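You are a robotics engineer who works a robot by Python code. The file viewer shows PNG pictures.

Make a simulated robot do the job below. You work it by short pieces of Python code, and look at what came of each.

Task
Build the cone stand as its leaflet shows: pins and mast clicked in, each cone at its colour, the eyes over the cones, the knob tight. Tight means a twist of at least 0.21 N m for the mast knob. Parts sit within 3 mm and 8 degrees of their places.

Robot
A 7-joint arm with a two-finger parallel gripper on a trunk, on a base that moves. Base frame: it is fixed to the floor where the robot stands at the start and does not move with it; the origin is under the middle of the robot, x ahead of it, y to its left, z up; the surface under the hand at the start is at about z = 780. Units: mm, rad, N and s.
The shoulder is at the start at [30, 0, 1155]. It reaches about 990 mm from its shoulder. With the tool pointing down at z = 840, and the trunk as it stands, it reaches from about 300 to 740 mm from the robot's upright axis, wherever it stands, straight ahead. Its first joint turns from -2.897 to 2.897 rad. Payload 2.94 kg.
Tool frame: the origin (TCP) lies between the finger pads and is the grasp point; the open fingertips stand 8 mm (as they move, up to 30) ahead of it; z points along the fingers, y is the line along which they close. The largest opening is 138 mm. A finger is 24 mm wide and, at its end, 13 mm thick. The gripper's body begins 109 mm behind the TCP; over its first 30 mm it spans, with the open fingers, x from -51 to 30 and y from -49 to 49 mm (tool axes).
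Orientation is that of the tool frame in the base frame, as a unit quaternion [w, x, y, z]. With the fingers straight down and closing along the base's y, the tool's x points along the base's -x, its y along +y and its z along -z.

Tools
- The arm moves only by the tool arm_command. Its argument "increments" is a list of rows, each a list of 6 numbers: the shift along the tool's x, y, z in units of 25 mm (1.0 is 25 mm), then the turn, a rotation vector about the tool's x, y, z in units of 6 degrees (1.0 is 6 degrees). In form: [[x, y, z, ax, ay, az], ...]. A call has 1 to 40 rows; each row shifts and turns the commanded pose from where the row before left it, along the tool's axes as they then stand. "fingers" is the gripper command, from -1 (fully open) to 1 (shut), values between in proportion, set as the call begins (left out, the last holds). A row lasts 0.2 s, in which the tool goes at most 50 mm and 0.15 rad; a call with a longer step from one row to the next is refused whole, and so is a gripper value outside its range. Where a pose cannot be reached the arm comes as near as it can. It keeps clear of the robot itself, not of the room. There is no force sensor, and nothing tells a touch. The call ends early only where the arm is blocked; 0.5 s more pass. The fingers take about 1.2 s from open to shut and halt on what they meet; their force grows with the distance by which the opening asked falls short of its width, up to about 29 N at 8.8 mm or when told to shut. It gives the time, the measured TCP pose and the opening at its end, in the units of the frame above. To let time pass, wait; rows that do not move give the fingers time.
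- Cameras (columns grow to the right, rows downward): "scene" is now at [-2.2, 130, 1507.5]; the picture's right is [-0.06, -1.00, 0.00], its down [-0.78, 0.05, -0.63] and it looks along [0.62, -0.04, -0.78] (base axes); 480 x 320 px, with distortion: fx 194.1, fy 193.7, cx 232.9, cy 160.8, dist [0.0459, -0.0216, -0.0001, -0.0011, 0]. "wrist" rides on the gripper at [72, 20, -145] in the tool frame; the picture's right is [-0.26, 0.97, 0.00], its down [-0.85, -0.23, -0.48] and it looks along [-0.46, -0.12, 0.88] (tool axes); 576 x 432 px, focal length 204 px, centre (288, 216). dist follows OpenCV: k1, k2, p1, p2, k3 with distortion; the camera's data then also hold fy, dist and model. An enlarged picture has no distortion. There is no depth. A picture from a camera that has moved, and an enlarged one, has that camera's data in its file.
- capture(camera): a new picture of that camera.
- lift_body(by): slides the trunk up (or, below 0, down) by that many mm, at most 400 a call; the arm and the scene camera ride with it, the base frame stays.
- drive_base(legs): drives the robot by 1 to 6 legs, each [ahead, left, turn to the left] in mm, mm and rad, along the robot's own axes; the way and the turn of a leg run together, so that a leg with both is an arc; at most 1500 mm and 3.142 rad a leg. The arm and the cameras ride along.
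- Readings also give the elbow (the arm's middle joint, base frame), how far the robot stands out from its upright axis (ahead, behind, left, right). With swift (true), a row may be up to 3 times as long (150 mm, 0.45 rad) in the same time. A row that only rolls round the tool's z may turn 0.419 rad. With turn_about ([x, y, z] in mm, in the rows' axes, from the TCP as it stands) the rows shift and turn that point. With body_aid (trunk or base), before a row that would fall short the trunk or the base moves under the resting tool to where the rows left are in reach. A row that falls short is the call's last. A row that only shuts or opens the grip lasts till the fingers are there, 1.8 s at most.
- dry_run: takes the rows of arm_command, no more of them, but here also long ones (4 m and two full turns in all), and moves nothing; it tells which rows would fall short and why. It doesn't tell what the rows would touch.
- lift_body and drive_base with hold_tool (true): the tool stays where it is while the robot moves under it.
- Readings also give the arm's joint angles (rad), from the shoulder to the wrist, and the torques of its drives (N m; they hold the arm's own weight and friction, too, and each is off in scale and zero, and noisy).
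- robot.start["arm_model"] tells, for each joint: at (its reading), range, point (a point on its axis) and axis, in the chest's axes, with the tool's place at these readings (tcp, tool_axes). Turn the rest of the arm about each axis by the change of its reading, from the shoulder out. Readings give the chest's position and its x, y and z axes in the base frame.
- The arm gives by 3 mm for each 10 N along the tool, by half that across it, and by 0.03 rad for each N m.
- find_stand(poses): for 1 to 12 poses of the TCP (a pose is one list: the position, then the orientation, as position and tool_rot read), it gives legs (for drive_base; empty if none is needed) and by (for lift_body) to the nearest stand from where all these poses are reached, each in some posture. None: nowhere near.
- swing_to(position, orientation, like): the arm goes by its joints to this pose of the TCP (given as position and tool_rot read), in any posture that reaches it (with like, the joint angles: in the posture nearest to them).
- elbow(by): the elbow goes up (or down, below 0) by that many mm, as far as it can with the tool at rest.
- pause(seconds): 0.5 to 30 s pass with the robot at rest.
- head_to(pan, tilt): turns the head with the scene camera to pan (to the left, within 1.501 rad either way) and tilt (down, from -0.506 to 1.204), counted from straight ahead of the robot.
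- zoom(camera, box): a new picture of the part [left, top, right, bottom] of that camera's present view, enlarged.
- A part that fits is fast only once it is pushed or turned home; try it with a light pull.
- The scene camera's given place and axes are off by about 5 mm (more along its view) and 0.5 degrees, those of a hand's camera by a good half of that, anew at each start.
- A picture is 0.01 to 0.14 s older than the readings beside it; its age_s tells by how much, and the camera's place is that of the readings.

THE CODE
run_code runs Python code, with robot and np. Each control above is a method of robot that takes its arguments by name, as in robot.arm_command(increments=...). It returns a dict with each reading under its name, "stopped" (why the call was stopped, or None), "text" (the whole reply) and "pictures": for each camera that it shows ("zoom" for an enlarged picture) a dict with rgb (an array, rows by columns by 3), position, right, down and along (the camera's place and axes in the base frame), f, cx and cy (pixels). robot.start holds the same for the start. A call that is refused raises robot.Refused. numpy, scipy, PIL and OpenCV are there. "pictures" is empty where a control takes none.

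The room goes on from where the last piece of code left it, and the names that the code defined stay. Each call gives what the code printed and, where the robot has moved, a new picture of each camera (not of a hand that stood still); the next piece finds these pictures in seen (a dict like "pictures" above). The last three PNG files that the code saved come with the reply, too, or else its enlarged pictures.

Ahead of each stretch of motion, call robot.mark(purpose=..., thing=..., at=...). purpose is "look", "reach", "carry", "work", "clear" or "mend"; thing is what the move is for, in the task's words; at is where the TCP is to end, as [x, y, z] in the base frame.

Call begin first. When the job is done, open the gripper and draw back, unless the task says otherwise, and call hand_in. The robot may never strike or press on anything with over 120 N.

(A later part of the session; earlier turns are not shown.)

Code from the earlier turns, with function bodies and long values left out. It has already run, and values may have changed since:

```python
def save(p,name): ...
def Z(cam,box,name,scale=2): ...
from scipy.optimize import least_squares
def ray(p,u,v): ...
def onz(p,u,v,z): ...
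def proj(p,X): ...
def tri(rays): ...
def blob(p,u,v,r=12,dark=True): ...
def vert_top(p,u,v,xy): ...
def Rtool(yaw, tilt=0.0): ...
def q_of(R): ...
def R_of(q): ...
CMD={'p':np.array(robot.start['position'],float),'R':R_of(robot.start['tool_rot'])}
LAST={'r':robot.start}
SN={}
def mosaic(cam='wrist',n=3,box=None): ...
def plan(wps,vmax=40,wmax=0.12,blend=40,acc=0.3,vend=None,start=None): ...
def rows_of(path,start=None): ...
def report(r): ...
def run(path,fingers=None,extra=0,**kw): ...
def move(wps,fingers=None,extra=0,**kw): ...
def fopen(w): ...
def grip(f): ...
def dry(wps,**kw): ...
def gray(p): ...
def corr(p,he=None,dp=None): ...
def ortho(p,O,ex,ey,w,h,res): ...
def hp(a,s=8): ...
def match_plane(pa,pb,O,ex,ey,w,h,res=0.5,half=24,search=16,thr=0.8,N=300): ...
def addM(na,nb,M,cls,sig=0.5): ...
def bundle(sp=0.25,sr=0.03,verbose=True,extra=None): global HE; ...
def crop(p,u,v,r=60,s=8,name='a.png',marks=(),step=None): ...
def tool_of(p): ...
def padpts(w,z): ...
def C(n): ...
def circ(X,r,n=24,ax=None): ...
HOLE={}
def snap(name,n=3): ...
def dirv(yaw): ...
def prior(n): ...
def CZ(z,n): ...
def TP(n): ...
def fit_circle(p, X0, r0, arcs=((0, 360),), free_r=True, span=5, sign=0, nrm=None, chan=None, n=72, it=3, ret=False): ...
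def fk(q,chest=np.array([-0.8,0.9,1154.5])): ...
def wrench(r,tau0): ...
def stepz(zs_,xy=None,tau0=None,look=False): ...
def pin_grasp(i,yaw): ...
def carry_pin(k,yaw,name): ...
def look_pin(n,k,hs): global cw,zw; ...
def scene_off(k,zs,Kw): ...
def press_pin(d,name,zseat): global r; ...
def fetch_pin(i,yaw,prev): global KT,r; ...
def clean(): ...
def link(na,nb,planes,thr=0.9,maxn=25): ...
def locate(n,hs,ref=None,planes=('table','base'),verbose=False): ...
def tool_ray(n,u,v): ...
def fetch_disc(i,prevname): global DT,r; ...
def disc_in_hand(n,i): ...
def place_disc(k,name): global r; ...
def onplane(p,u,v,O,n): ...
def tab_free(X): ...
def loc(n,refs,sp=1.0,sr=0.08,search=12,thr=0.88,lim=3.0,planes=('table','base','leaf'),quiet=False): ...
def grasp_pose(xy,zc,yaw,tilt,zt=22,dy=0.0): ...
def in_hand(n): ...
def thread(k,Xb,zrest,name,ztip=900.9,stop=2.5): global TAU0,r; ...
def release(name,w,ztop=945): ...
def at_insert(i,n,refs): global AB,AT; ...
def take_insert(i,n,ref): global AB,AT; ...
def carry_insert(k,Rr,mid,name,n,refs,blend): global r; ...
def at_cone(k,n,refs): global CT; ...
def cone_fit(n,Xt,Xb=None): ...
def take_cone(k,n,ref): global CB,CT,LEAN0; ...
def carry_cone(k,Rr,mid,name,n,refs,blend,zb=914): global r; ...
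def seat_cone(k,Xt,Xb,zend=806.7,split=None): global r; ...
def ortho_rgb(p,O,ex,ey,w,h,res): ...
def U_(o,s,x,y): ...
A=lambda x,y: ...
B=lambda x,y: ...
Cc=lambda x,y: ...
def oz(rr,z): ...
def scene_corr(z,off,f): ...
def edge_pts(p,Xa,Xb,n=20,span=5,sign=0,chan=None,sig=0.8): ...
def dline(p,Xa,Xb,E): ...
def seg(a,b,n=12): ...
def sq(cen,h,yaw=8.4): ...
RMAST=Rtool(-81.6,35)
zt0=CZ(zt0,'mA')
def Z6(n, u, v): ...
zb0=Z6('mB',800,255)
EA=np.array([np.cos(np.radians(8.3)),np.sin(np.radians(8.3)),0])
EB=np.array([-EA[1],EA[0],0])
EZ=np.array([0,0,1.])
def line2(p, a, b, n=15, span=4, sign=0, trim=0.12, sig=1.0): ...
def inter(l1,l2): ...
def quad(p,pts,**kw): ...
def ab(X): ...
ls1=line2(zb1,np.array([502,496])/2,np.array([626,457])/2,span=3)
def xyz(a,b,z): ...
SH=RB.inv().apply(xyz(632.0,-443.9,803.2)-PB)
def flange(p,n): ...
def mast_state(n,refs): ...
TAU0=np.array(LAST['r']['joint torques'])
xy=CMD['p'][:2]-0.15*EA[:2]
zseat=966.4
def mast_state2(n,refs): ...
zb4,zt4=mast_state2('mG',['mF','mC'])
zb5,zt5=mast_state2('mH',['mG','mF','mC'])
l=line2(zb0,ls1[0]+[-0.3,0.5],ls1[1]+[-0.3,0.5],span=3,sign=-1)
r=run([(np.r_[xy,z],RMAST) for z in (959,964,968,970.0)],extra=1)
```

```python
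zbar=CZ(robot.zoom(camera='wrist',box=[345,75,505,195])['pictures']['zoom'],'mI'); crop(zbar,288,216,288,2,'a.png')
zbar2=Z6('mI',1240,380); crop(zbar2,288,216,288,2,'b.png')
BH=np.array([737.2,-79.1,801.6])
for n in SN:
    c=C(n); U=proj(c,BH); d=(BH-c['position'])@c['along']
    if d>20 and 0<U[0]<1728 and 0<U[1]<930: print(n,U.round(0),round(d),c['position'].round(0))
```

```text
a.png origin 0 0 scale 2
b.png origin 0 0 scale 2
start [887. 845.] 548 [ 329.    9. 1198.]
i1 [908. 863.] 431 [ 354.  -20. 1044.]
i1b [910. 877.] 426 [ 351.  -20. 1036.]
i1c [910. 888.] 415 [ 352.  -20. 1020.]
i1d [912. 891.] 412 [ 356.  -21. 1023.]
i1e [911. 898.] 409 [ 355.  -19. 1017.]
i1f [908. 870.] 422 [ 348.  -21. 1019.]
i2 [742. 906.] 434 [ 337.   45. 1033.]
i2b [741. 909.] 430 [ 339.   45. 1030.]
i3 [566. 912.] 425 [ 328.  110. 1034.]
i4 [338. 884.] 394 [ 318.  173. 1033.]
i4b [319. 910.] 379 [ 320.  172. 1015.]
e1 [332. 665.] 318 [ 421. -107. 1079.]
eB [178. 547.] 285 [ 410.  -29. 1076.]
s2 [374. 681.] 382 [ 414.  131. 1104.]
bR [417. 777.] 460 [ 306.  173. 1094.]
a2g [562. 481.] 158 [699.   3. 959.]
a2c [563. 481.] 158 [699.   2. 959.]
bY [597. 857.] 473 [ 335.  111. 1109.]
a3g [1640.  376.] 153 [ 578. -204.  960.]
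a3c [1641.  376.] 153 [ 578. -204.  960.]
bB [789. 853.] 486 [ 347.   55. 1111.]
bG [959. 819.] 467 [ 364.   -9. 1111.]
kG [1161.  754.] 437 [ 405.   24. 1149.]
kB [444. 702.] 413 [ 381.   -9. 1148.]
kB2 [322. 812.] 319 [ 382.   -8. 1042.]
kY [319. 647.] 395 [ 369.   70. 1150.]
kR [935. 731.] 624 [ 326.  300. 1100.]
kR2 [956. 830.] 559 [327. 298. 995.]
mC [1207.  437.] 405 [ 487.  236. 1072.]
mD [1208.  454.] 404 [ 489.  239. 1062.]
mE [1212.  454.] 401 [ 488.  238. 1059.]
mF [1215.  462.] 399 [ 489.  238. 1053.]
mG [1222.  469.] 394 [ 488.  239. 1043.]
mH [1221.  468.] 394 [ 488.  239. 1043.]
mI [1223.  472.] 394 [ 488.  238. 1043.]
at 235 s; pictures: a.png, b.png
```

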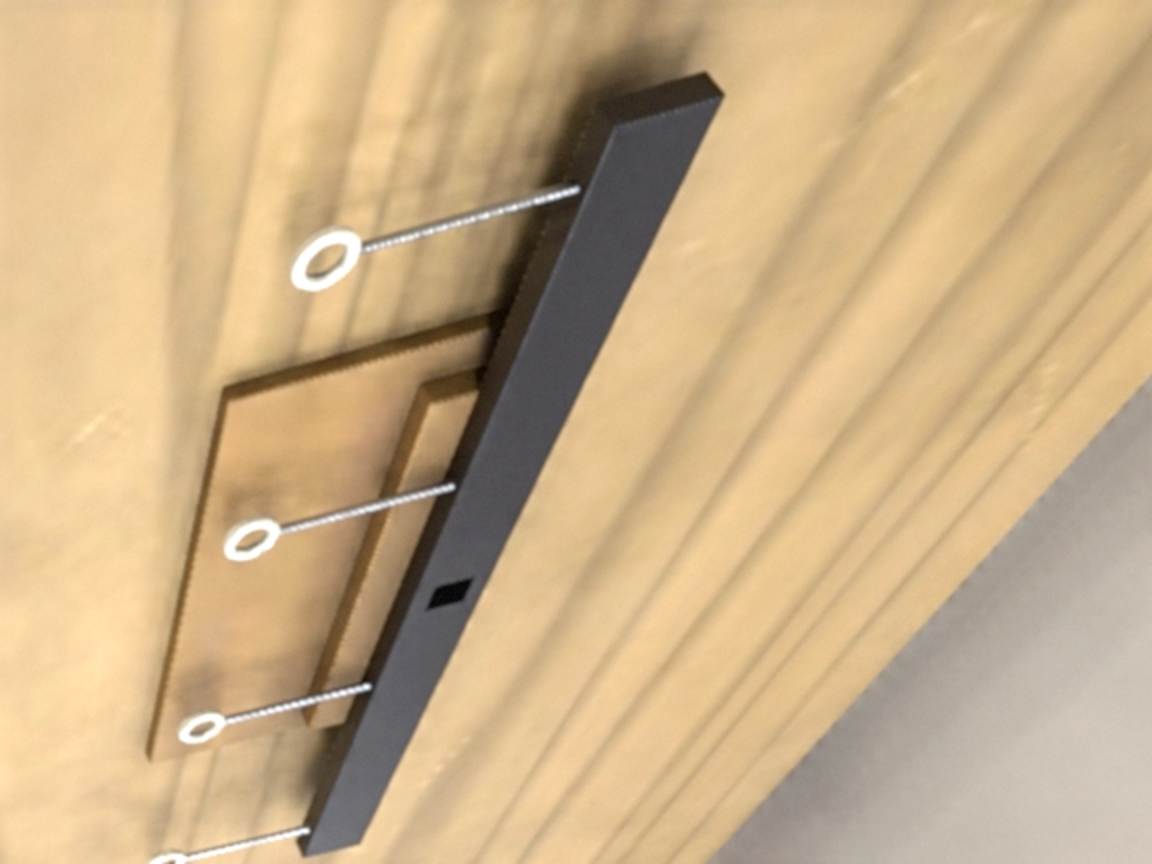

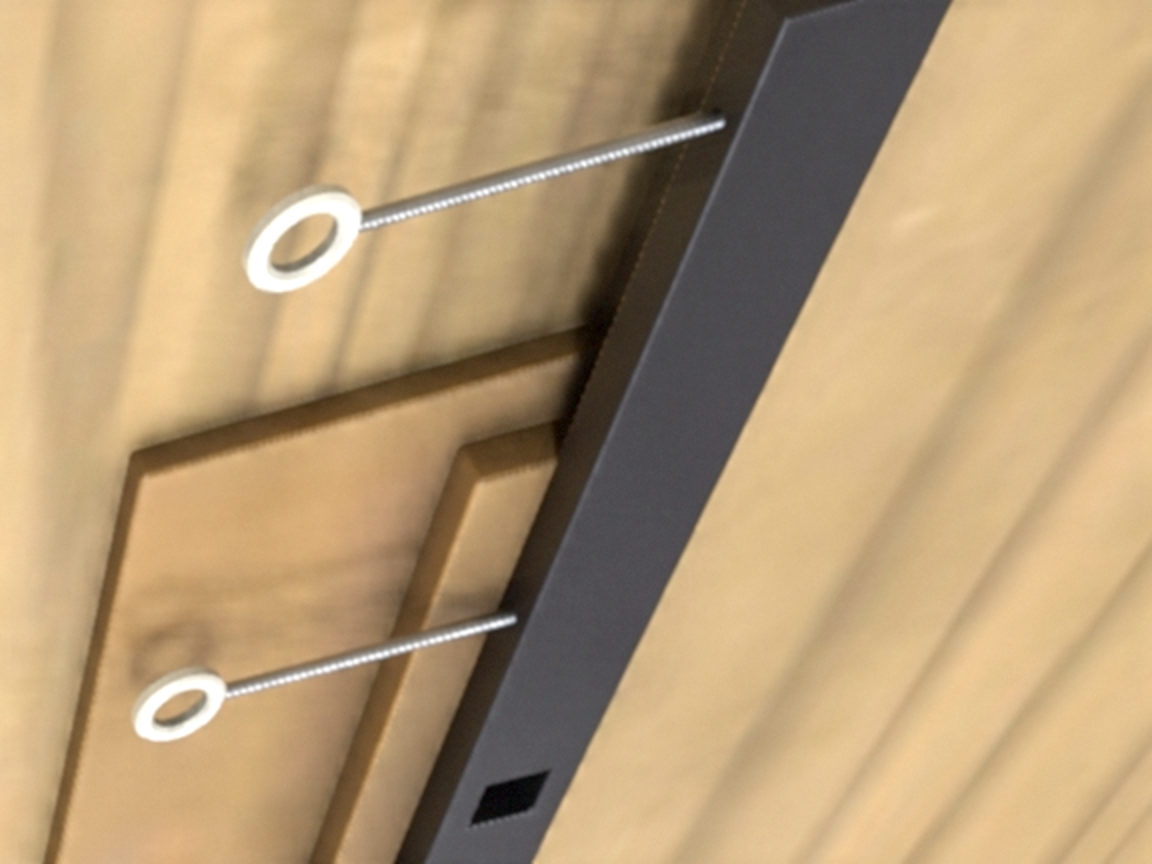

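```python
crop(C('a2g'),562,481,300,2,'a.png'); crop(C('a3g'),1480,400,240,3,'b.png'); crop(C('e1'),332,665,200,3,'c.png')
```

```text
a.png origin 262 256 scale 2
b.png origin 1240 220 scale 3
c.png origin 132 515 scale 3
at 235 s; pictures: a.png, b.png, c.png
```

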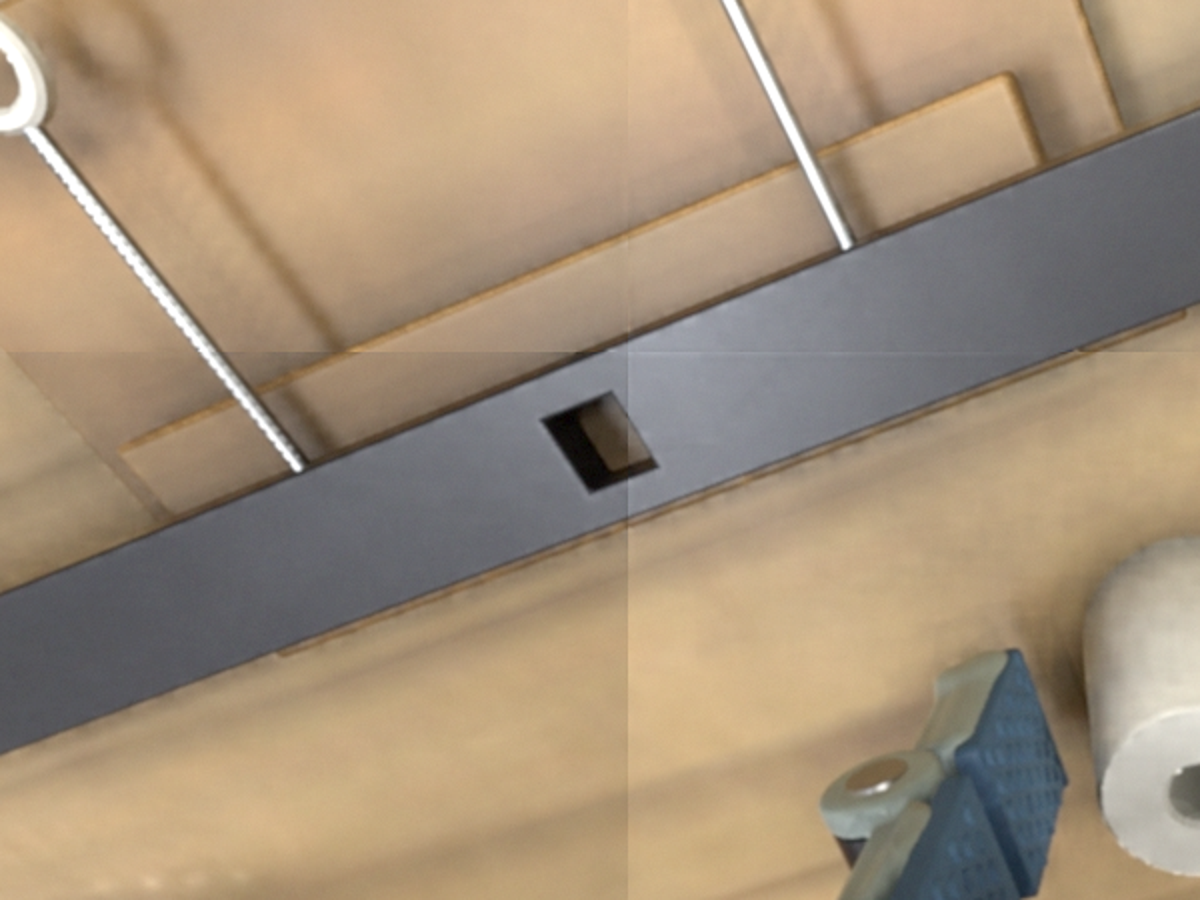

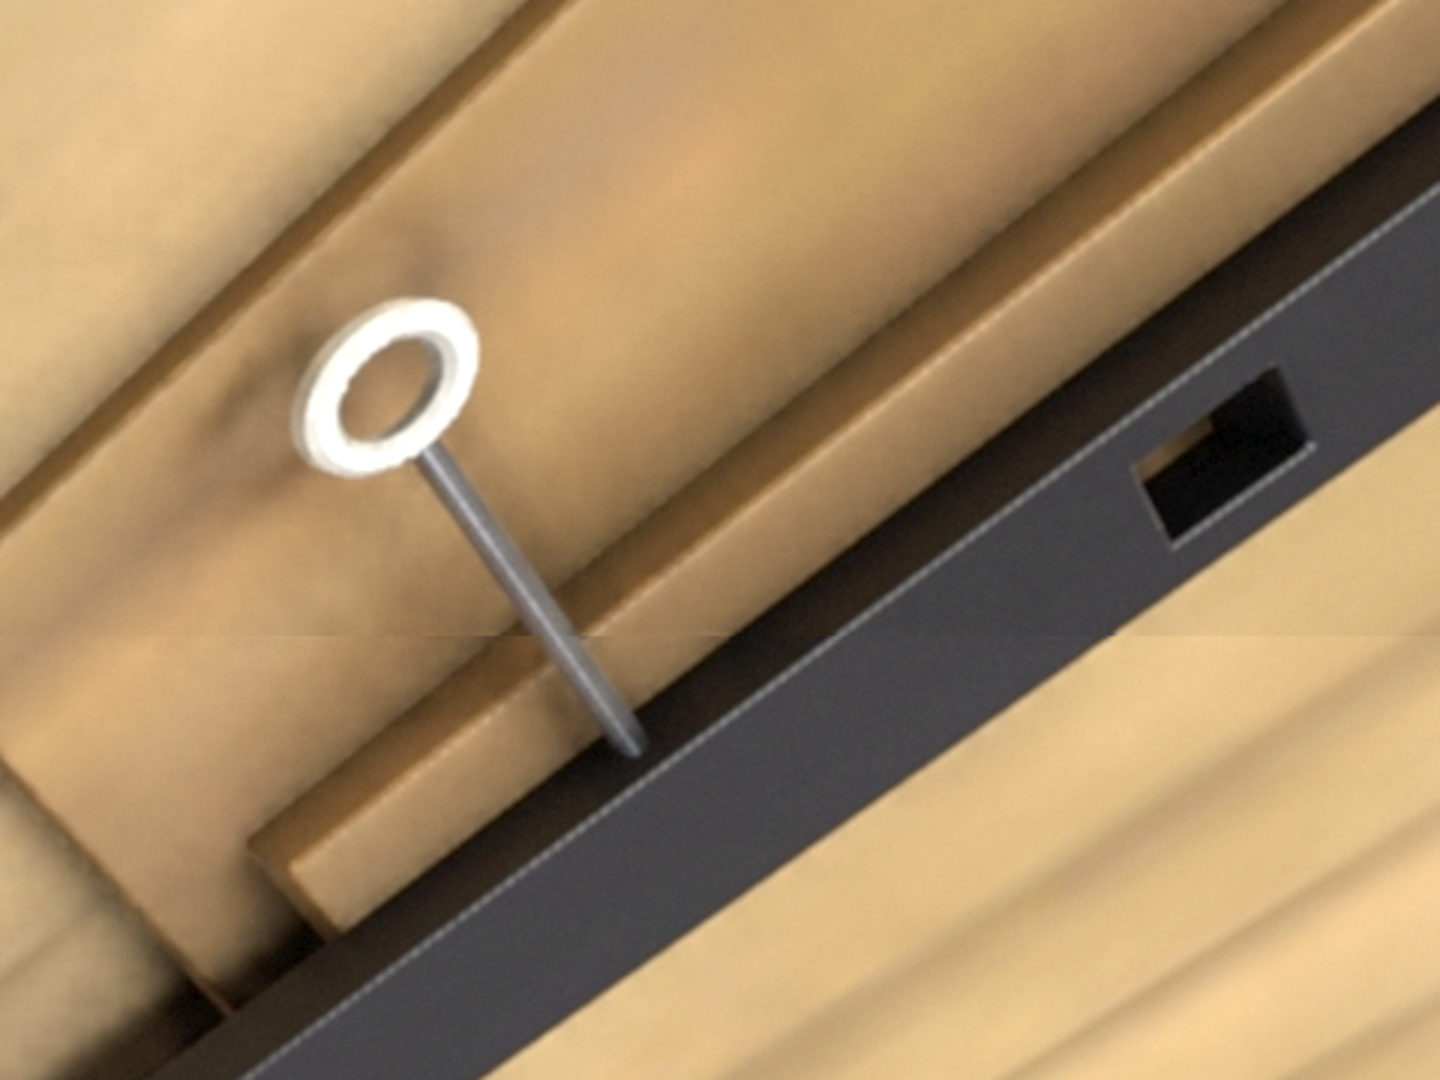

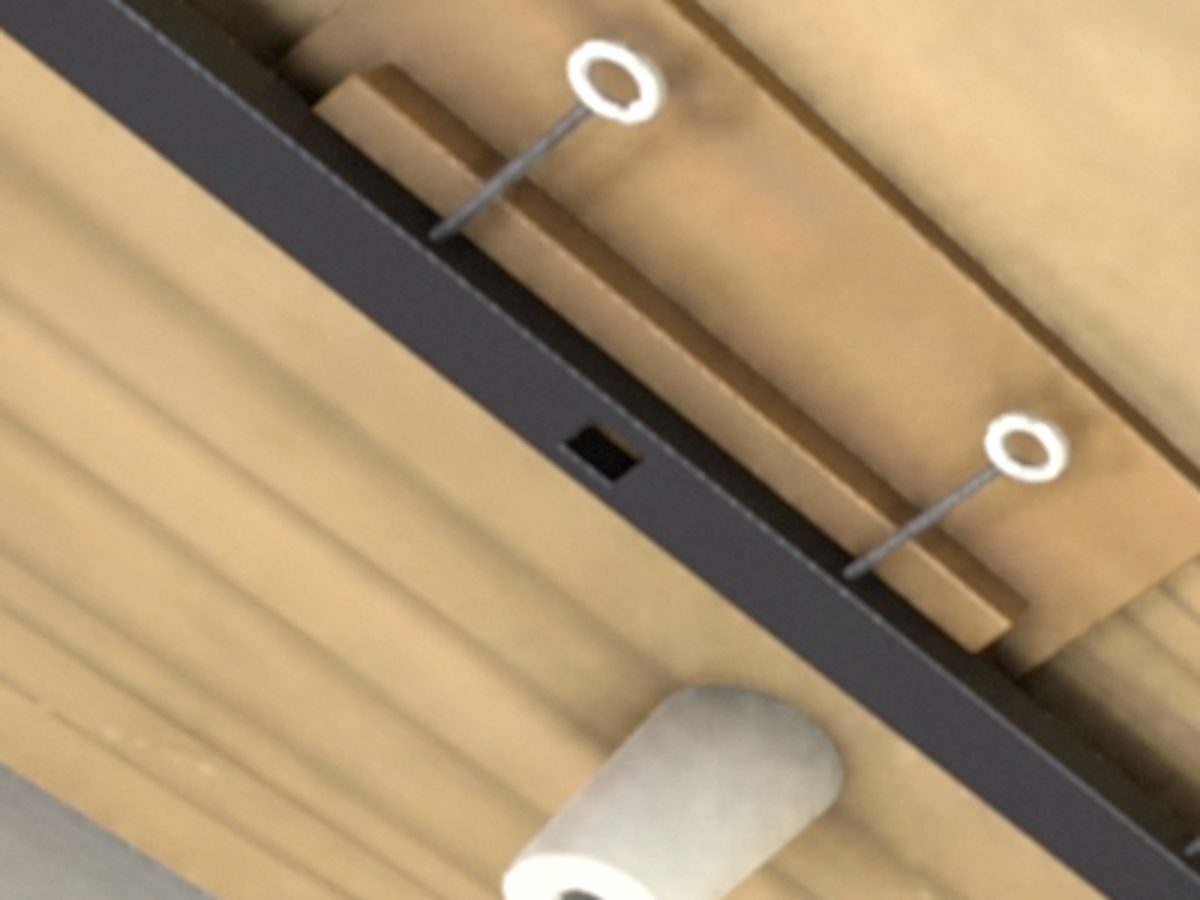

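```python
rA=lambda x,y:ray(C('a2g'),*U_((262,256),2,x,y)); rB=lambda x,y:ray(C('a3g'),*U_((1240,220),3,x,y)); rC=lambda x,y:ray(C('e1'),*U_((132,515),3,x,y)); rD=lambda x,y:ray(zbar2,x/2,y/2)
# hole corners: near-right(-a,-b), near-left(-a,+b), far-left(+a,+b), far-right(+a,-b)
HC=[tri([rA(540,420),rB(1132,468),rD(470,826)]),tri([rA(613,391),rB(1281,366),rD(488,786)]),tri([rA(660,467),rB(1314,445),rD(551,770)]),tri([rA(590,494),rB(1173,549),rD(533,809)])]
for X,e in HC: print(ab(X),np.round(e,2))
BH=np.mean([X for X,e in HC],0); print('hole',BH,ab(BH)); zt_=BH[2]
print('near edge',[ab(oz(rA(*q),zt_)) for q in ((0,599),(1200,116))],'far edge',[ab(oz(rA(*q),zt_)) for q in ((0,754),(1200,304))])
print('near edge',[ab(oz(rB(*q),zt_)) for q in ((245,1080),(1440,186))],'far edge',[ab(oz(rB(*q),zt_)) for q in ((483,1080),(1440,406))])
an=np.mean([ab(oz(rB(*q),zt_))[0] for q in ((245,1080),(1440,186))])
print('underside',[ab(rr[0]+rr[1]*((an-rr[0]@EA)/(rr[1]@EA))) for rr in (rB(330,940),rB(1440,97))])
print('rest corner',[(ab(X),e) for X,e in (tri([rA(120,455),rB(293,868)]),tri([rA(1003,80),rD(480,483)]))])
E=[oz(ray(zbar,x/2,y/2),zt_) for x,y in ((615,127),(724,96),(361,843),(305,856))]; print('ends',ab(E))
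```

```text
[ 712.12 -188.92  802.59] [0.13 0.17 0.06]
[ 712.18 -178.67  802.82] [0.54 0.54 0.3 ]
[ 722.11 -178.74  802.69] [0.53 0.22 0.55]
[ 722.35 -188.94  802.54] [0.09 0.33 0.35]
hole [736.21 -78.36 802.66] [ 717.19 -183.82  802.66]
near edge [array([ 707.71, -271.32,  802.66]), array([708.24, -99.03, 802.66])] far edge [array([ 726.52, -292.18,  802.66]), array([ 727.27, -105.82,  802.66])]
near edge [array([ 707.55, -264.56,  802.66]), array([ 707.63, -167.04,  802.66])] far edge [array([ 726.93, -249.69,  802.66]), array([ 727.21, -171.26,  802.66])]
underside [array([ 707.59, -250.08,  794.68]), array([ 707.59, -159.98,  795.42])]
rest corner [(array([ 697.95, -248.49,  794.07]), [0.11500283204673031, 0.1150028320467714]), (array([ 697.64, -119.61,  794.18]), [0.3191741097178065, 0.3191741097179016])]
ends [[ 707.07  -49.36  802.66]
 [ 726.37  -49.52  802.66]
 [ 726.1  -316.41  802.66]
 [ 707.13 -316.13  802.66]]
at 235 s; pictures: none, as the robot has not moved
```

```python
RBAR=Rtool(-81.7,0); gBar=np.r_[BH[:2],796.3+29.5]; p0=CMD['p'].copy()
wpsBar=[(p0+52*EB+[0,0,2],RMAST),(p0+52*EB+110*EA+[0,0,-5],Rtool(-81.6,28)),(gBar+[0,0,55],RBAR),(gBar,RBAR)]
dry(wpsBar,blend=[16,60,35])
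allp=wpsBar+[(gBar+[0,0,100],RBAR),(np.array([620,10,1095.]),RBAR),(np.r_[HOLE['M'][:2],1085],RBAR),(np.r_[HOLE['M'][:2],1045],RBAR)]
print(robot.dry_run(increments=rows_of([(np.array(a,float),b) for a,b in allp]))['text'])
# closest pass of the fingers to the mast
path=plan(wpsBar,blend=[16,60,35])
for P_,R_ in path[:9]:
    pts=np.array([P_+R_.apply([x,y,z]) for x in (-12,12) for y in (-35,-22,22,35) for z in (29.5,10,-10,-30)]); print(np.round(ab(P_)-[498,16,0],0),round(np.linalg.norm(pts[:,:2]-HOLE['M'][:2],axis=1).min(),1))
```

```text
16 rows: every row is in reach
every row is in reach
[  1.  20. 970.] 20.7
[  1.  41. 971.] 24.6
[ 20.  62. 971.] 35.1
[ 59.  62. 968.] 43.3
[ 97.  52. 963.] 67.7
[124.  26. 954.] 89.4
[140.  -8. 943.] 105.3
[155. -43. 931.] 121.8
[169. -78. 920.] 146.7
at 235 s; pictures: scene, wrist
```

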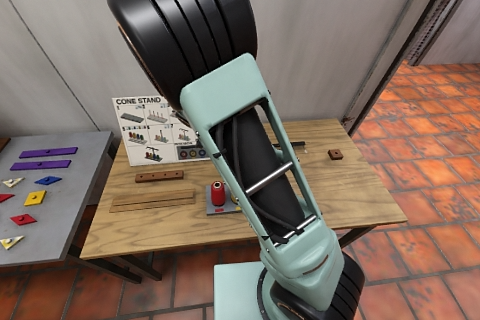

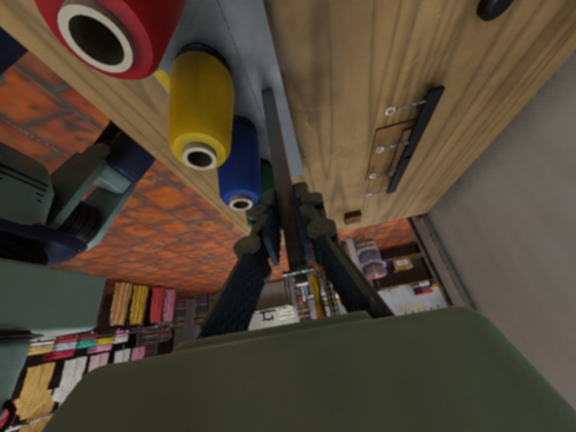

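```python
robot.mark(purpose='clear',thing='mast',at=[float(x) for x in wpsBar[0][0]])
grip(fopen(36))
p=snap('mJ'); P,R=loc('mJ',['mG','mF','mC']); zt7=Z6('mJ',900,830); zb7=Z6('mJ',800,255)
crop(zt7,288,216,288,2,'a.png'); crop(zb7,288,216,288,2,'b.png',[proj(zb7,sq(xyz(497.96,15.94,800.66),7,8.3))])
```

```text
t 236.2 pos [490.2, 96.2, 970.5] err [-0.31 -1.32  0.5 ] rot err [-0.15  0.03 -0.17] grip 36.4 stopped None q [-0.843, 0.562, -0.445, 1.972, -0.41, 0.944, 2.25] chest z 1155.8
mJ pts {'table': 73, 'base': 44, 'leaf': 7} dp [ 0.2  -1.2   0.37  0.06  0.04  0.02] rms 1.1 P [490.7   95.59 970.49] P-cmd [ 0.19 -1.93  0.49] P-read [ 0.5  -0.61 -0.01] rot-cmd [ 0.    0.08 -0.1 ]
a.png origin 0 0 scale 2
b.png origin 0 0 scale 2
at 236 s; pictures: scene, wrist, a.png, b.png
```

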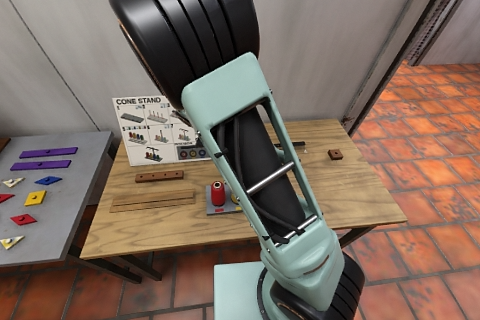

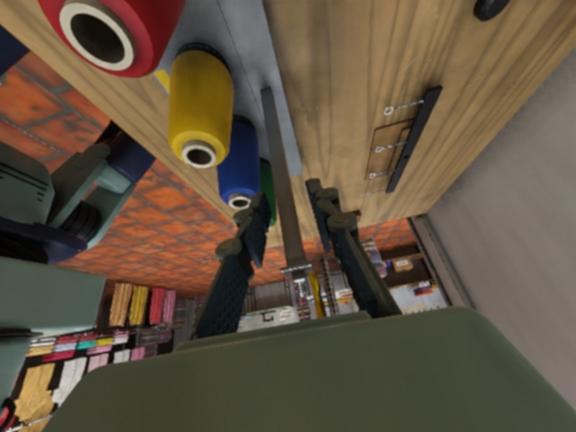

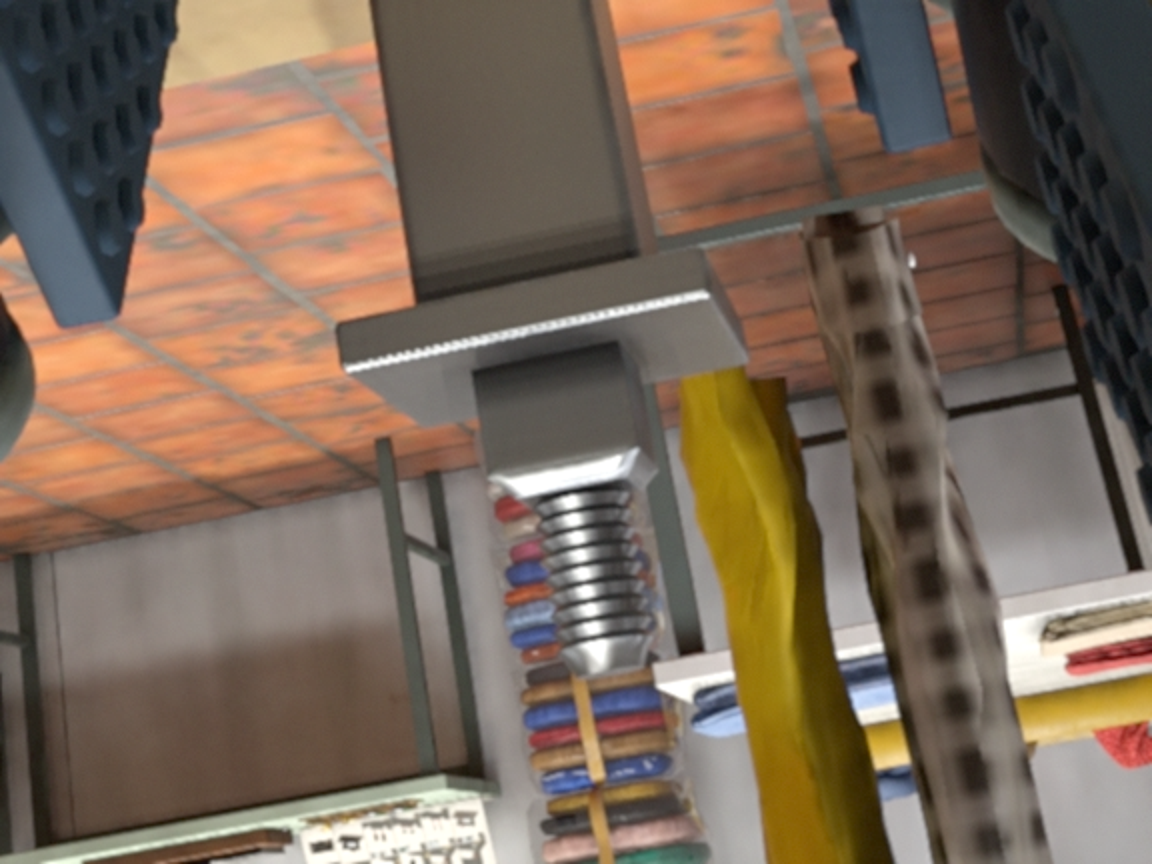

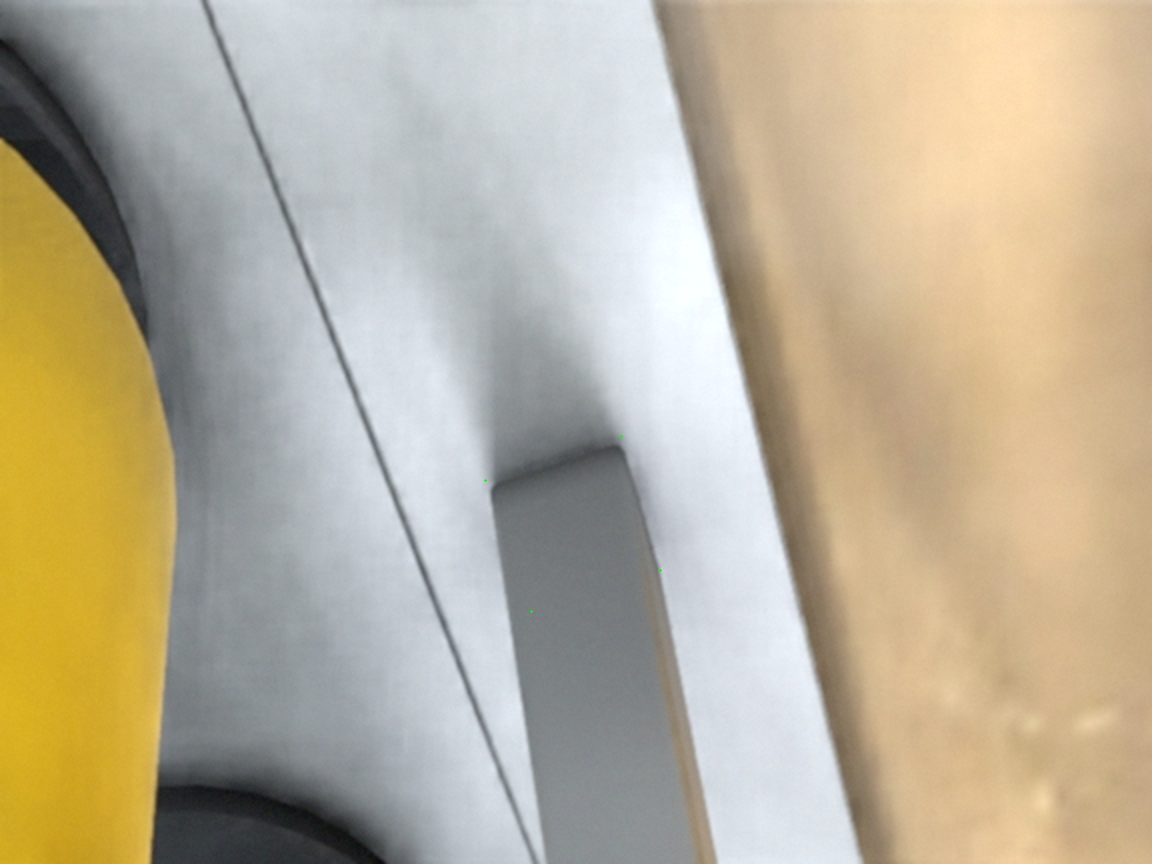

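```python
def fit_flange(z,pts,X0,size=None):
    pts=np.array(pts,float)/2
    def f(x):
        s=x[4] if size is None else size
        S=sq(np.array(x[:3]),s/2,x[3]); r=(proj(z,S[:3])-pts).ravel()
        return np.r_[r,(ab(x[:3])[1]-ab(X0)[1])/(0.02 if size is None else 5)]
    o=least_squares(f,np.r_[X0,8.3,21.5]); print(ab(o.x[:3]),'yaw',o.x[3],'size',o.x[4],'res',o.fun); return o.x
x0=fit_flange(zt0,[(355,421),(729,342),(760,408)],xyz(631.8,-444,1017.7))
x1=fit_flange(zt7,[(345,372),(711,293),(748,363)],xyz(498,16,1016),size=x0[4])
for nm,q in (('boss top front',(566,464)),('stud top',(613,668))):
    print(nm,ab(onplane(zt7,q[0]/2,q[1]/2,x1[:3]+(4.7 if nm[0]=='b' else 0)*EB,EB)))
print('boss foot',[ab(onz(zt7,q[0]/2,q[1]/2,x1[2])) for q in ((474,371),(618,341))],[ab(onplane(zt7,q[0]/2,q[1]/2,x1[:3]+4.6*EB,EB)) for q in ((474,371),(618,341),(489,477),(640,446))])
robot.mark(purpose='reach',thing='eye bar',at=[float(x) for x in gBar])
r=move(wpsBar,blend=[16,60,35],extra=1)
p=snap('rA'); P,R=loc('rA',['a2g','a3g','cR','mJ']); zh=Z6('rA',864,600)
crop(zh,288,216,288,2,'a.png',[proj(zh,sq(BH,5.1,8.3))]); save(p,'b.png'); print(R.inv().apply(BH-P))
```

```text
[ 631.71 -444.   1017.77] yaw 8.477664244772141 size 21.60806396450113 res [-0.11 -0.32  0.09  0.58  0.03 -0.31 -0.  ]
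[ 497.97   15.07 1015.81] yaw 8.229719744308879 size 21.5 res [-0.19 -0.91 -0.02  0.87  0.24  0.02 -0.19]
boss top front [ 498.1    19.77 1022.34]
stud top [ 498.1    15.07 1033.26]
boss foot [array([ 493.41,   18.61, 1015.81]), array([ 502.31,   18.75, 1015.81])] [array([ 493.59,   19.67, 1016.03]), array([ 502.41,   19.67, 1016.01]), array([ 493.47,   19.67, 1022.2 ]), array([ 502.54,   19.67, 1022.15])]
t 239.7 pos [736.6, -79.9, 825.1] err [ 0.39 -1.54 -0.7 ] rot err [-0.07 -0.09 -0.27] grip 36.4 stopped None q [0.19, 1.147, -0.091, 1.042, 0.103, 0.956, 1.244] chest z 1155.8
rA pts {'table': 15, 'base': 0, 'leaf': 0} dp [-0.45 -1.06  0.98  0.03  0.03  0.05] rms 0.67 P [736.18 -80.59 826.44] P-cmd [-0.03 -2.23  0.64] P-read [-0.42 -0.69  1.34] rot-cmd [ 0.05 -0.15 -0.17]
a.png origin 0 0 scale 2
[ 2.19  0.28 23.78]
at 240 s; pictures: scene, wrist, a.png, b.png
```

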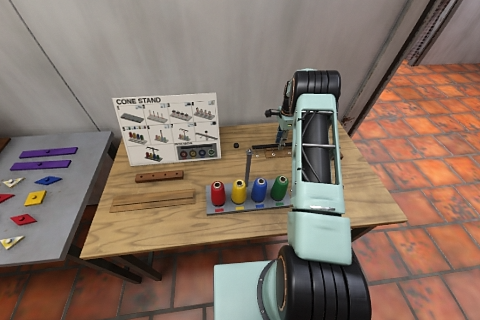

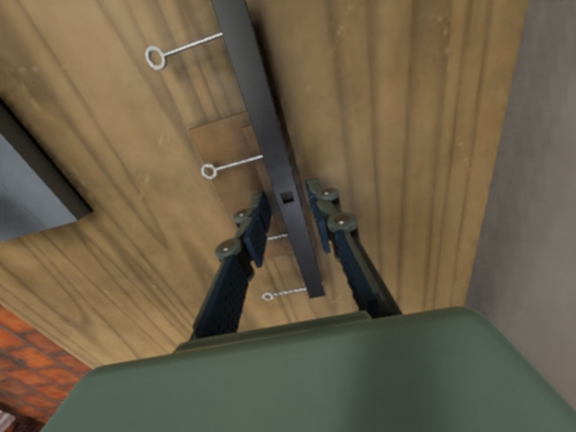

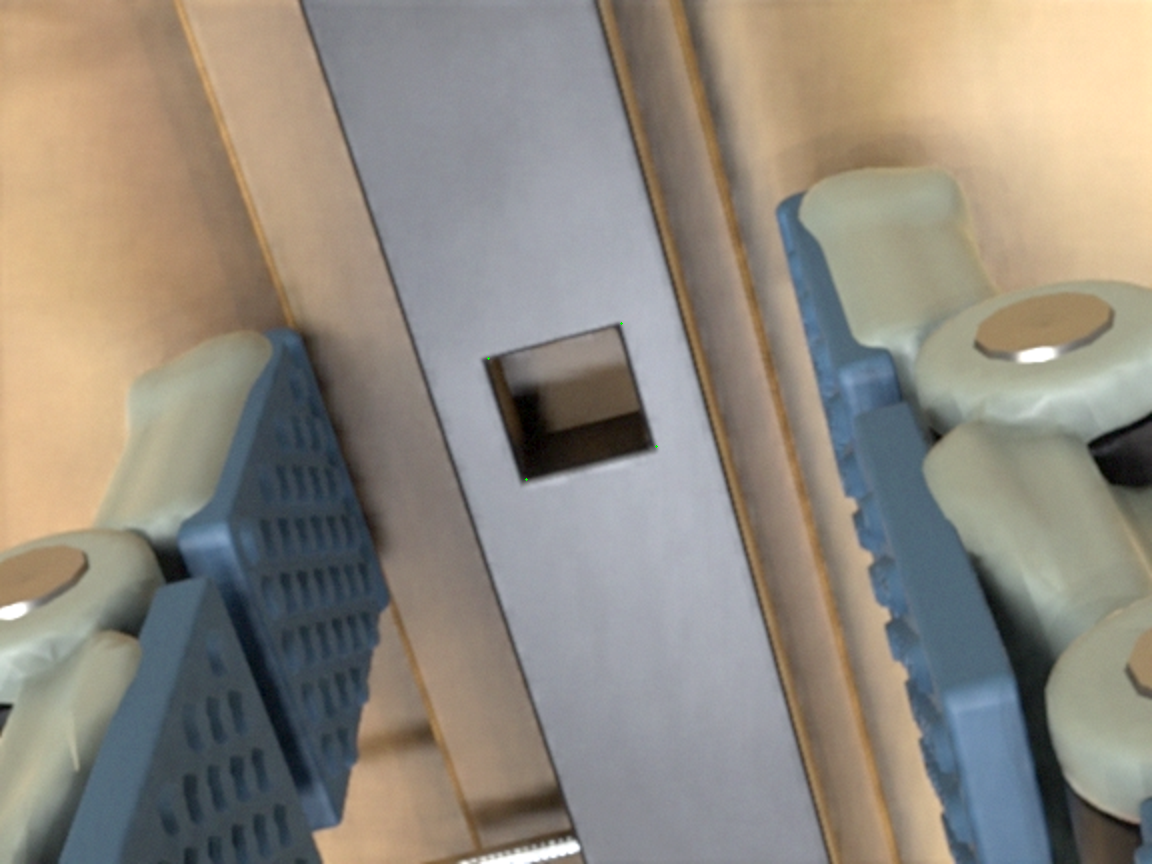

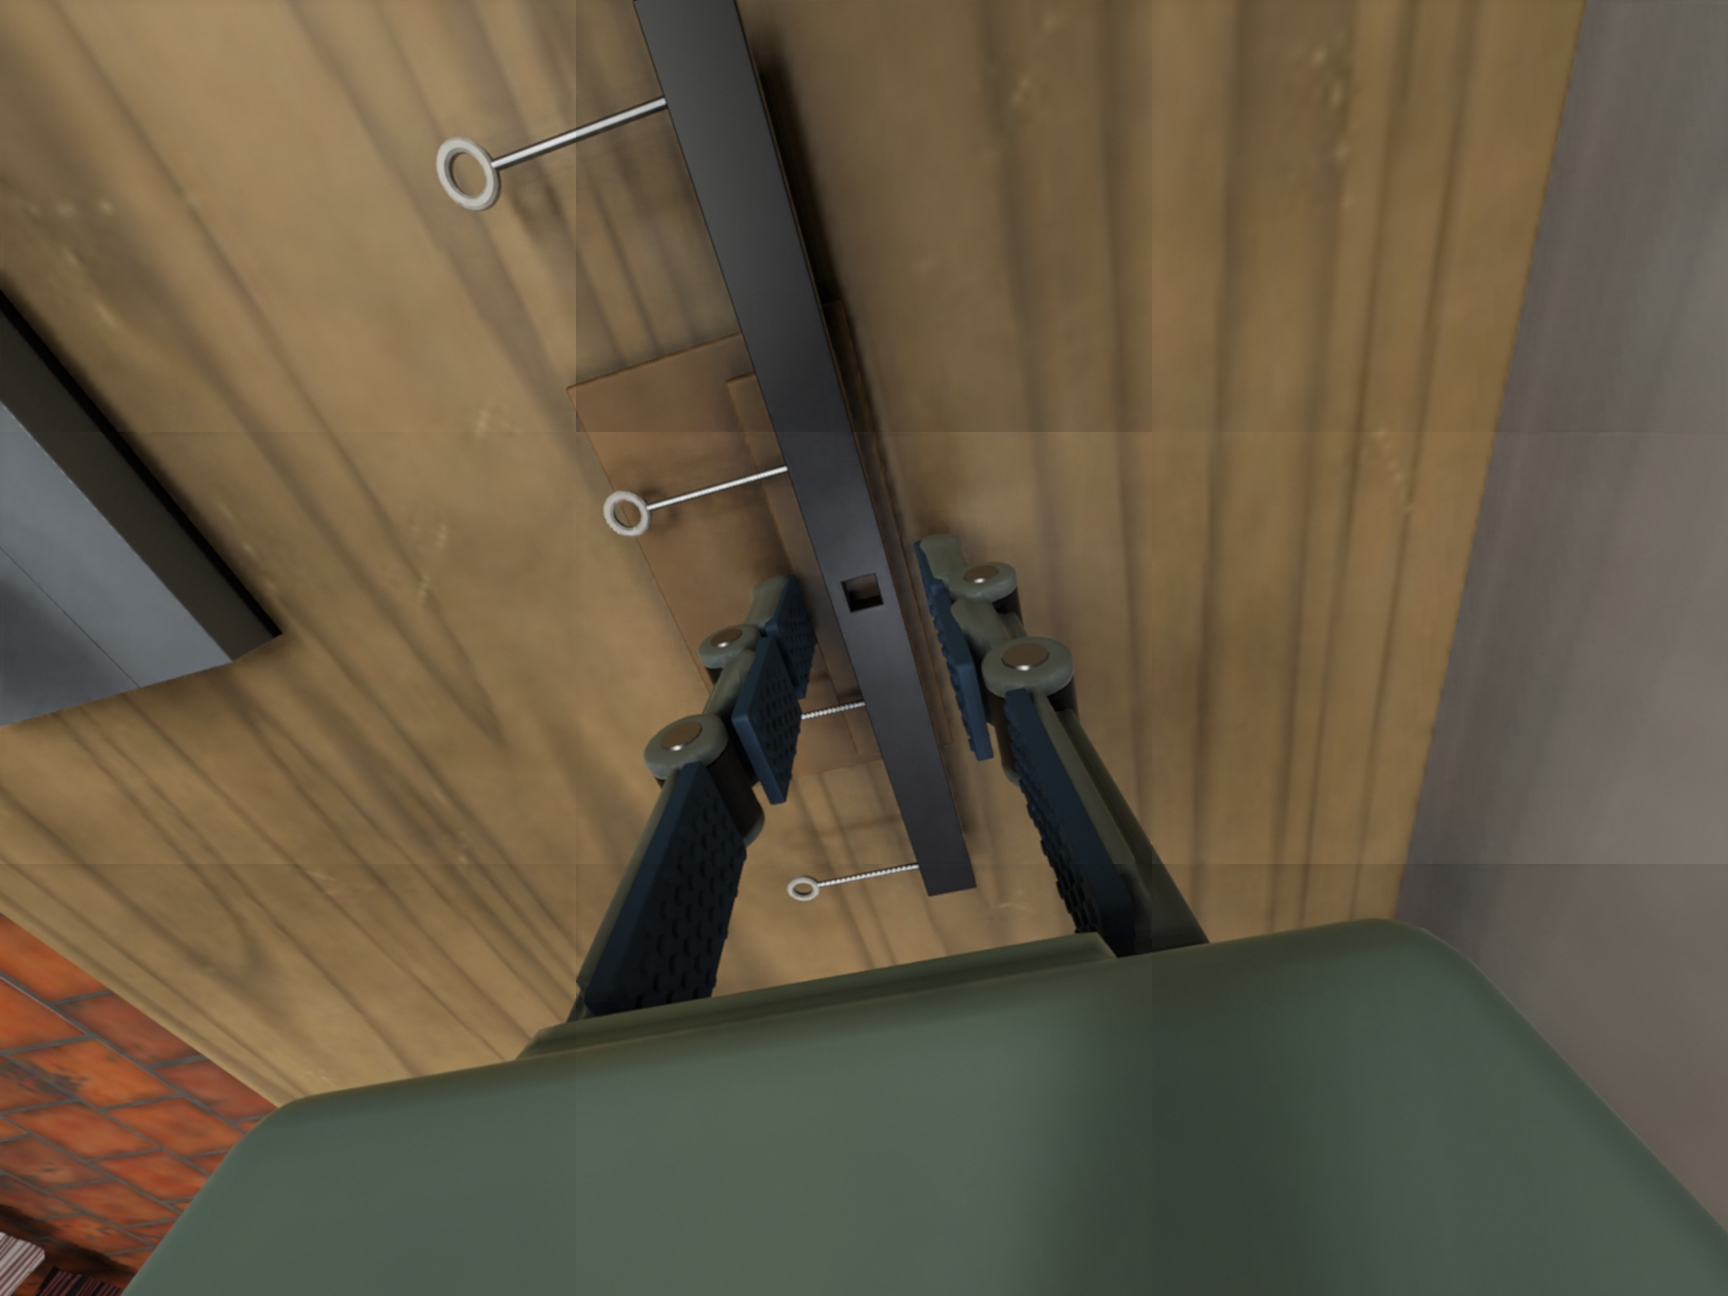

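```python
FLG=x1[:3].copy()
tg=CMD['p']+1.8*EB-1.0*EZ
r=run([(tg,RBAR)],fingers=1,extra=2)
p=snap('rB'); p['free']=False; P,R=loc('rB',['rA']); zh=Z6('rB',864,600)
U=proj(zh,sq(BH,5.1,8.3)); hq=quad(zh,U,span=6); Hh=np.array([onz(zh,*q,802.66) for q in hq]); print(ab(Hh),ab(Hh).mean(0)); HT=R.inv().apply(Hh.mean(0)-P); print('hole in tool',HT)
crop(zh,288,216,288,2,'a.png',[hq])
```

```text
t 240.4 pos [737.1, -77.8, 825.7] err [ 1.15 -1.22  0.9 ] rot err [-0.07 -0.09 -0.27] grip 20.0 stopped None q [0.187, 1.147, -0.091, 1.045, 0.103, 0.951, 1.246] chest z 1155.8
rB pts {'table': 25, 'base': 4, 'leaf': 0} dp [-0.74 -0.43 -0.07 -0.06 -0.03  0.07] rms 0.61 P [735.83 -78.11 825.48] P-cmd [-0.12 -1.52  0.68] P-read [-1.27 -0.31 -0.22] rot-cmd [ 0.05 -0.19 -0.17]
[[ 711.68 -178.18  802.66]
 [ 722.29 -178.14  802.66]
 [ 722.29 -188.84  802.66]
 [ 711.69 -188.85  802.66]] [ 716.98 -183.5   802.66]
hole in tool [ 0.    0.05 22.82]
a.png origin 0 0 scale 2
at 240 s; pictures: scene, wrist, a.png
```

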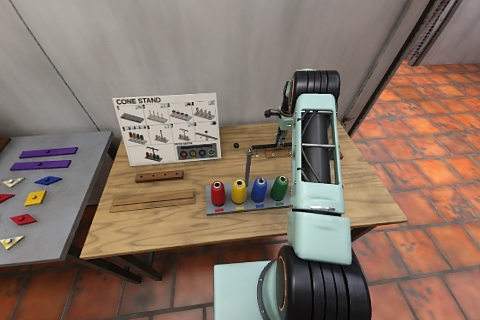

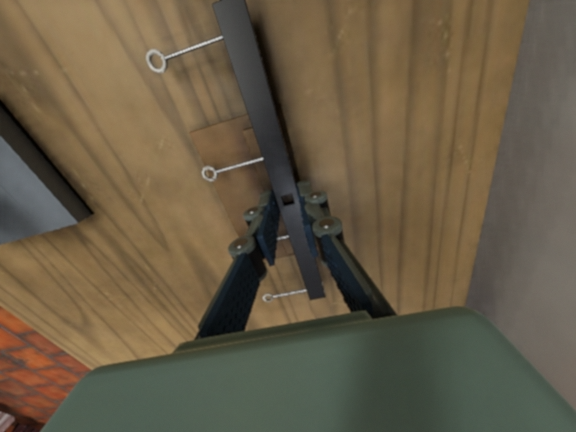

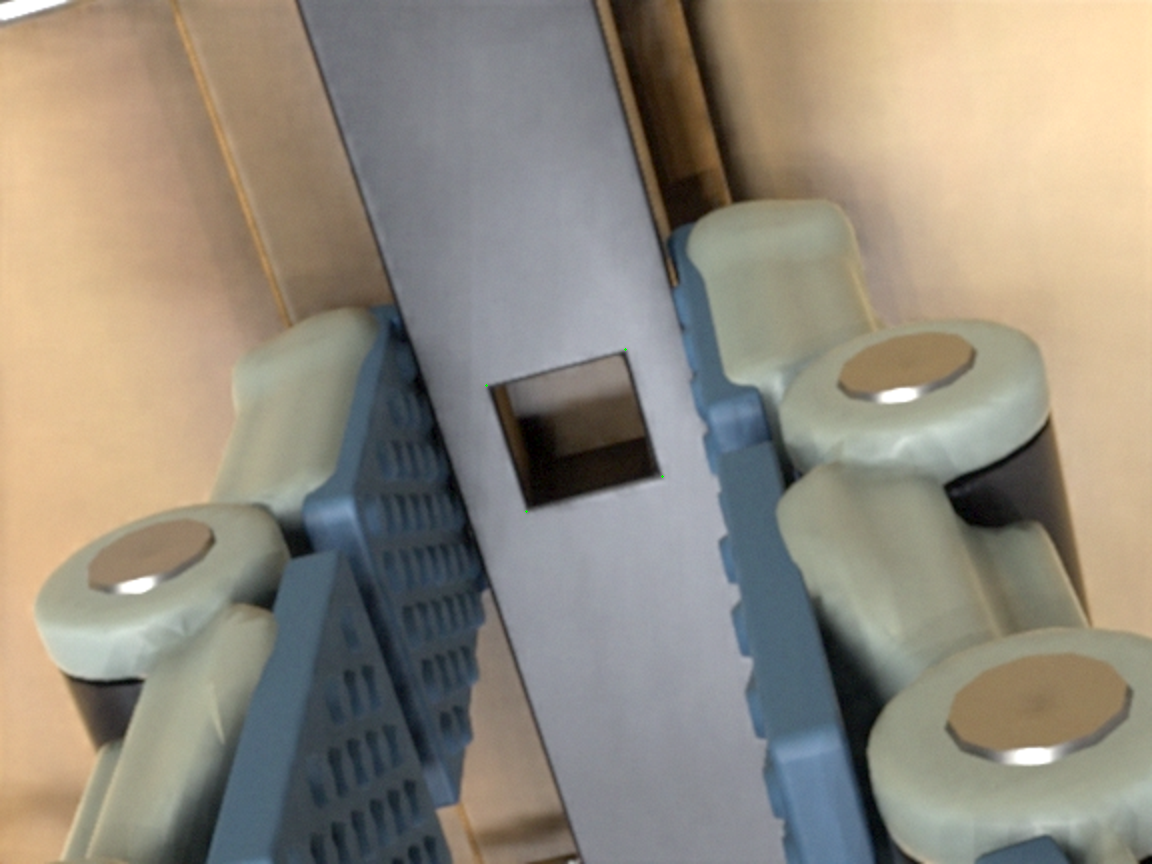

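```python
p0=CMD['p'].copy(); RBAR2=Rtool(-81.55,0)
tg=np.r_[FLG[:2],1033.3+2.8+30.8]+0.8*EB
wp=[(p0+[0,0,120],RBAR),(np.array([640,10,1100.]),RBAR2),(tg+[0,0,26],RBAR2),(tg,RBAR2)]
path=plan(wp,blend=[60,50,14]); print([tuple(np.round(ab(q)-[498,15,30.8+1033.3],0)) for q,_ in path]); dry(wp,blend=[60,50,14])
robot.mark(purpose='carry',thing='eye bar',at=[float(FLG[0]),float(FLG[1]),1046.6])
r=run(path,extra=1)
p=snap('rC'); P,R=loc('rC',['s2','eR','kY','kR','mC','mJ']); zh1=Z6('rC',864,600)
hq1=quad(zh1,hq,span=6); print('hole shift',hq1-hq); X=P+R.apply(HT); print('hole',ab(X),'mast',ab(FLG))
crop(zh1,288,216,288,2,'a.png',[hq1,proj(zh1,circ(np.r_[FLG[:2],1033.3],2,24)),proj(zh1,sq(FLG,10.8,8.3))]); save(p,'b.png')
```

```text
[(np.float64(219.0), np.float64(-197.0), np.float64(-230.0)), (np.float64(219.0), np.float64(-197.0), np.float64(-210.0)), (np.float64(219.0), np.float64(-197.0), np.float64(-179.0)), (np.float64(217.0), np.float64(-194.0), np.float64(-142.0)), (np.float64(209.0), np.float64(-184.0), np.float64(-106.0)), (np.float64(195.0), np.float64(-168.0), np.float64(-75.0)), (np.float64(180.0), np.float64(-150.0), np.float64(-46.0)), (np.float64(165.0), np.float64(-131.0), np.float64(-17.0)), (np.float64(148.0), np.float64(-112.0), np.float64(11.0)), (np.float64(124.0), np.float64(-90.0), np.float64(30.0)), (np.float64(94.0), np.float64(-67.0), np.float64(34.0)), (np.float64(64.0), np.float64(-45.0), np.float64(32.0)), (np.float64(37.0), np.float64(-26.0), np.float64(31.0)), (np.float64(16.0), np.float64(-10.0), np.float64(30.0)), (np.float64(1.0), np.float64(-0.0), np.float64(23.0)), (np.float64(-0.0), np.float64(1.0), np.float64(10.0)), (np.float64(-0.0), np.float64(1.0), np.float64(3.0))]
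17 rows: every row is in reach
t 244.4 pos [491.2, 86.5, 1067.8] err [ 0.74 -1.09  0.9 ] rot err [0.   0.   0.15] grip 20.0 stopped None q [-0.145, 0.166, -0.049, 1.988, 0.009, 0.988, 1.616] chest z 1155.6
rC pts {'table': 87, 'base': 0, 'leaf': 29} dp [-0.32 -0.07  0.84  0.01  0.01  0.  ] rms 0.53 P [ 490.44   86.86 1068.24] P-cmd [-0.02 -0.73  1.34] P-read [-0.76  0.36  0.44] rot-cmd [-0.05 -0.04  0.1 ]
hole shift [[ 0.67  2.08]
 [-3.3   3.14]
 [-2.07 -0.56]
 [-0.36 -1.13]]
hole [ 497.91   15.13 1045.42] mast [ 497.97   15.07 1015.81]
a.png origin 0 0 scale 2
at 244 s; pictures: scene, wrist, a.png, b.png
```

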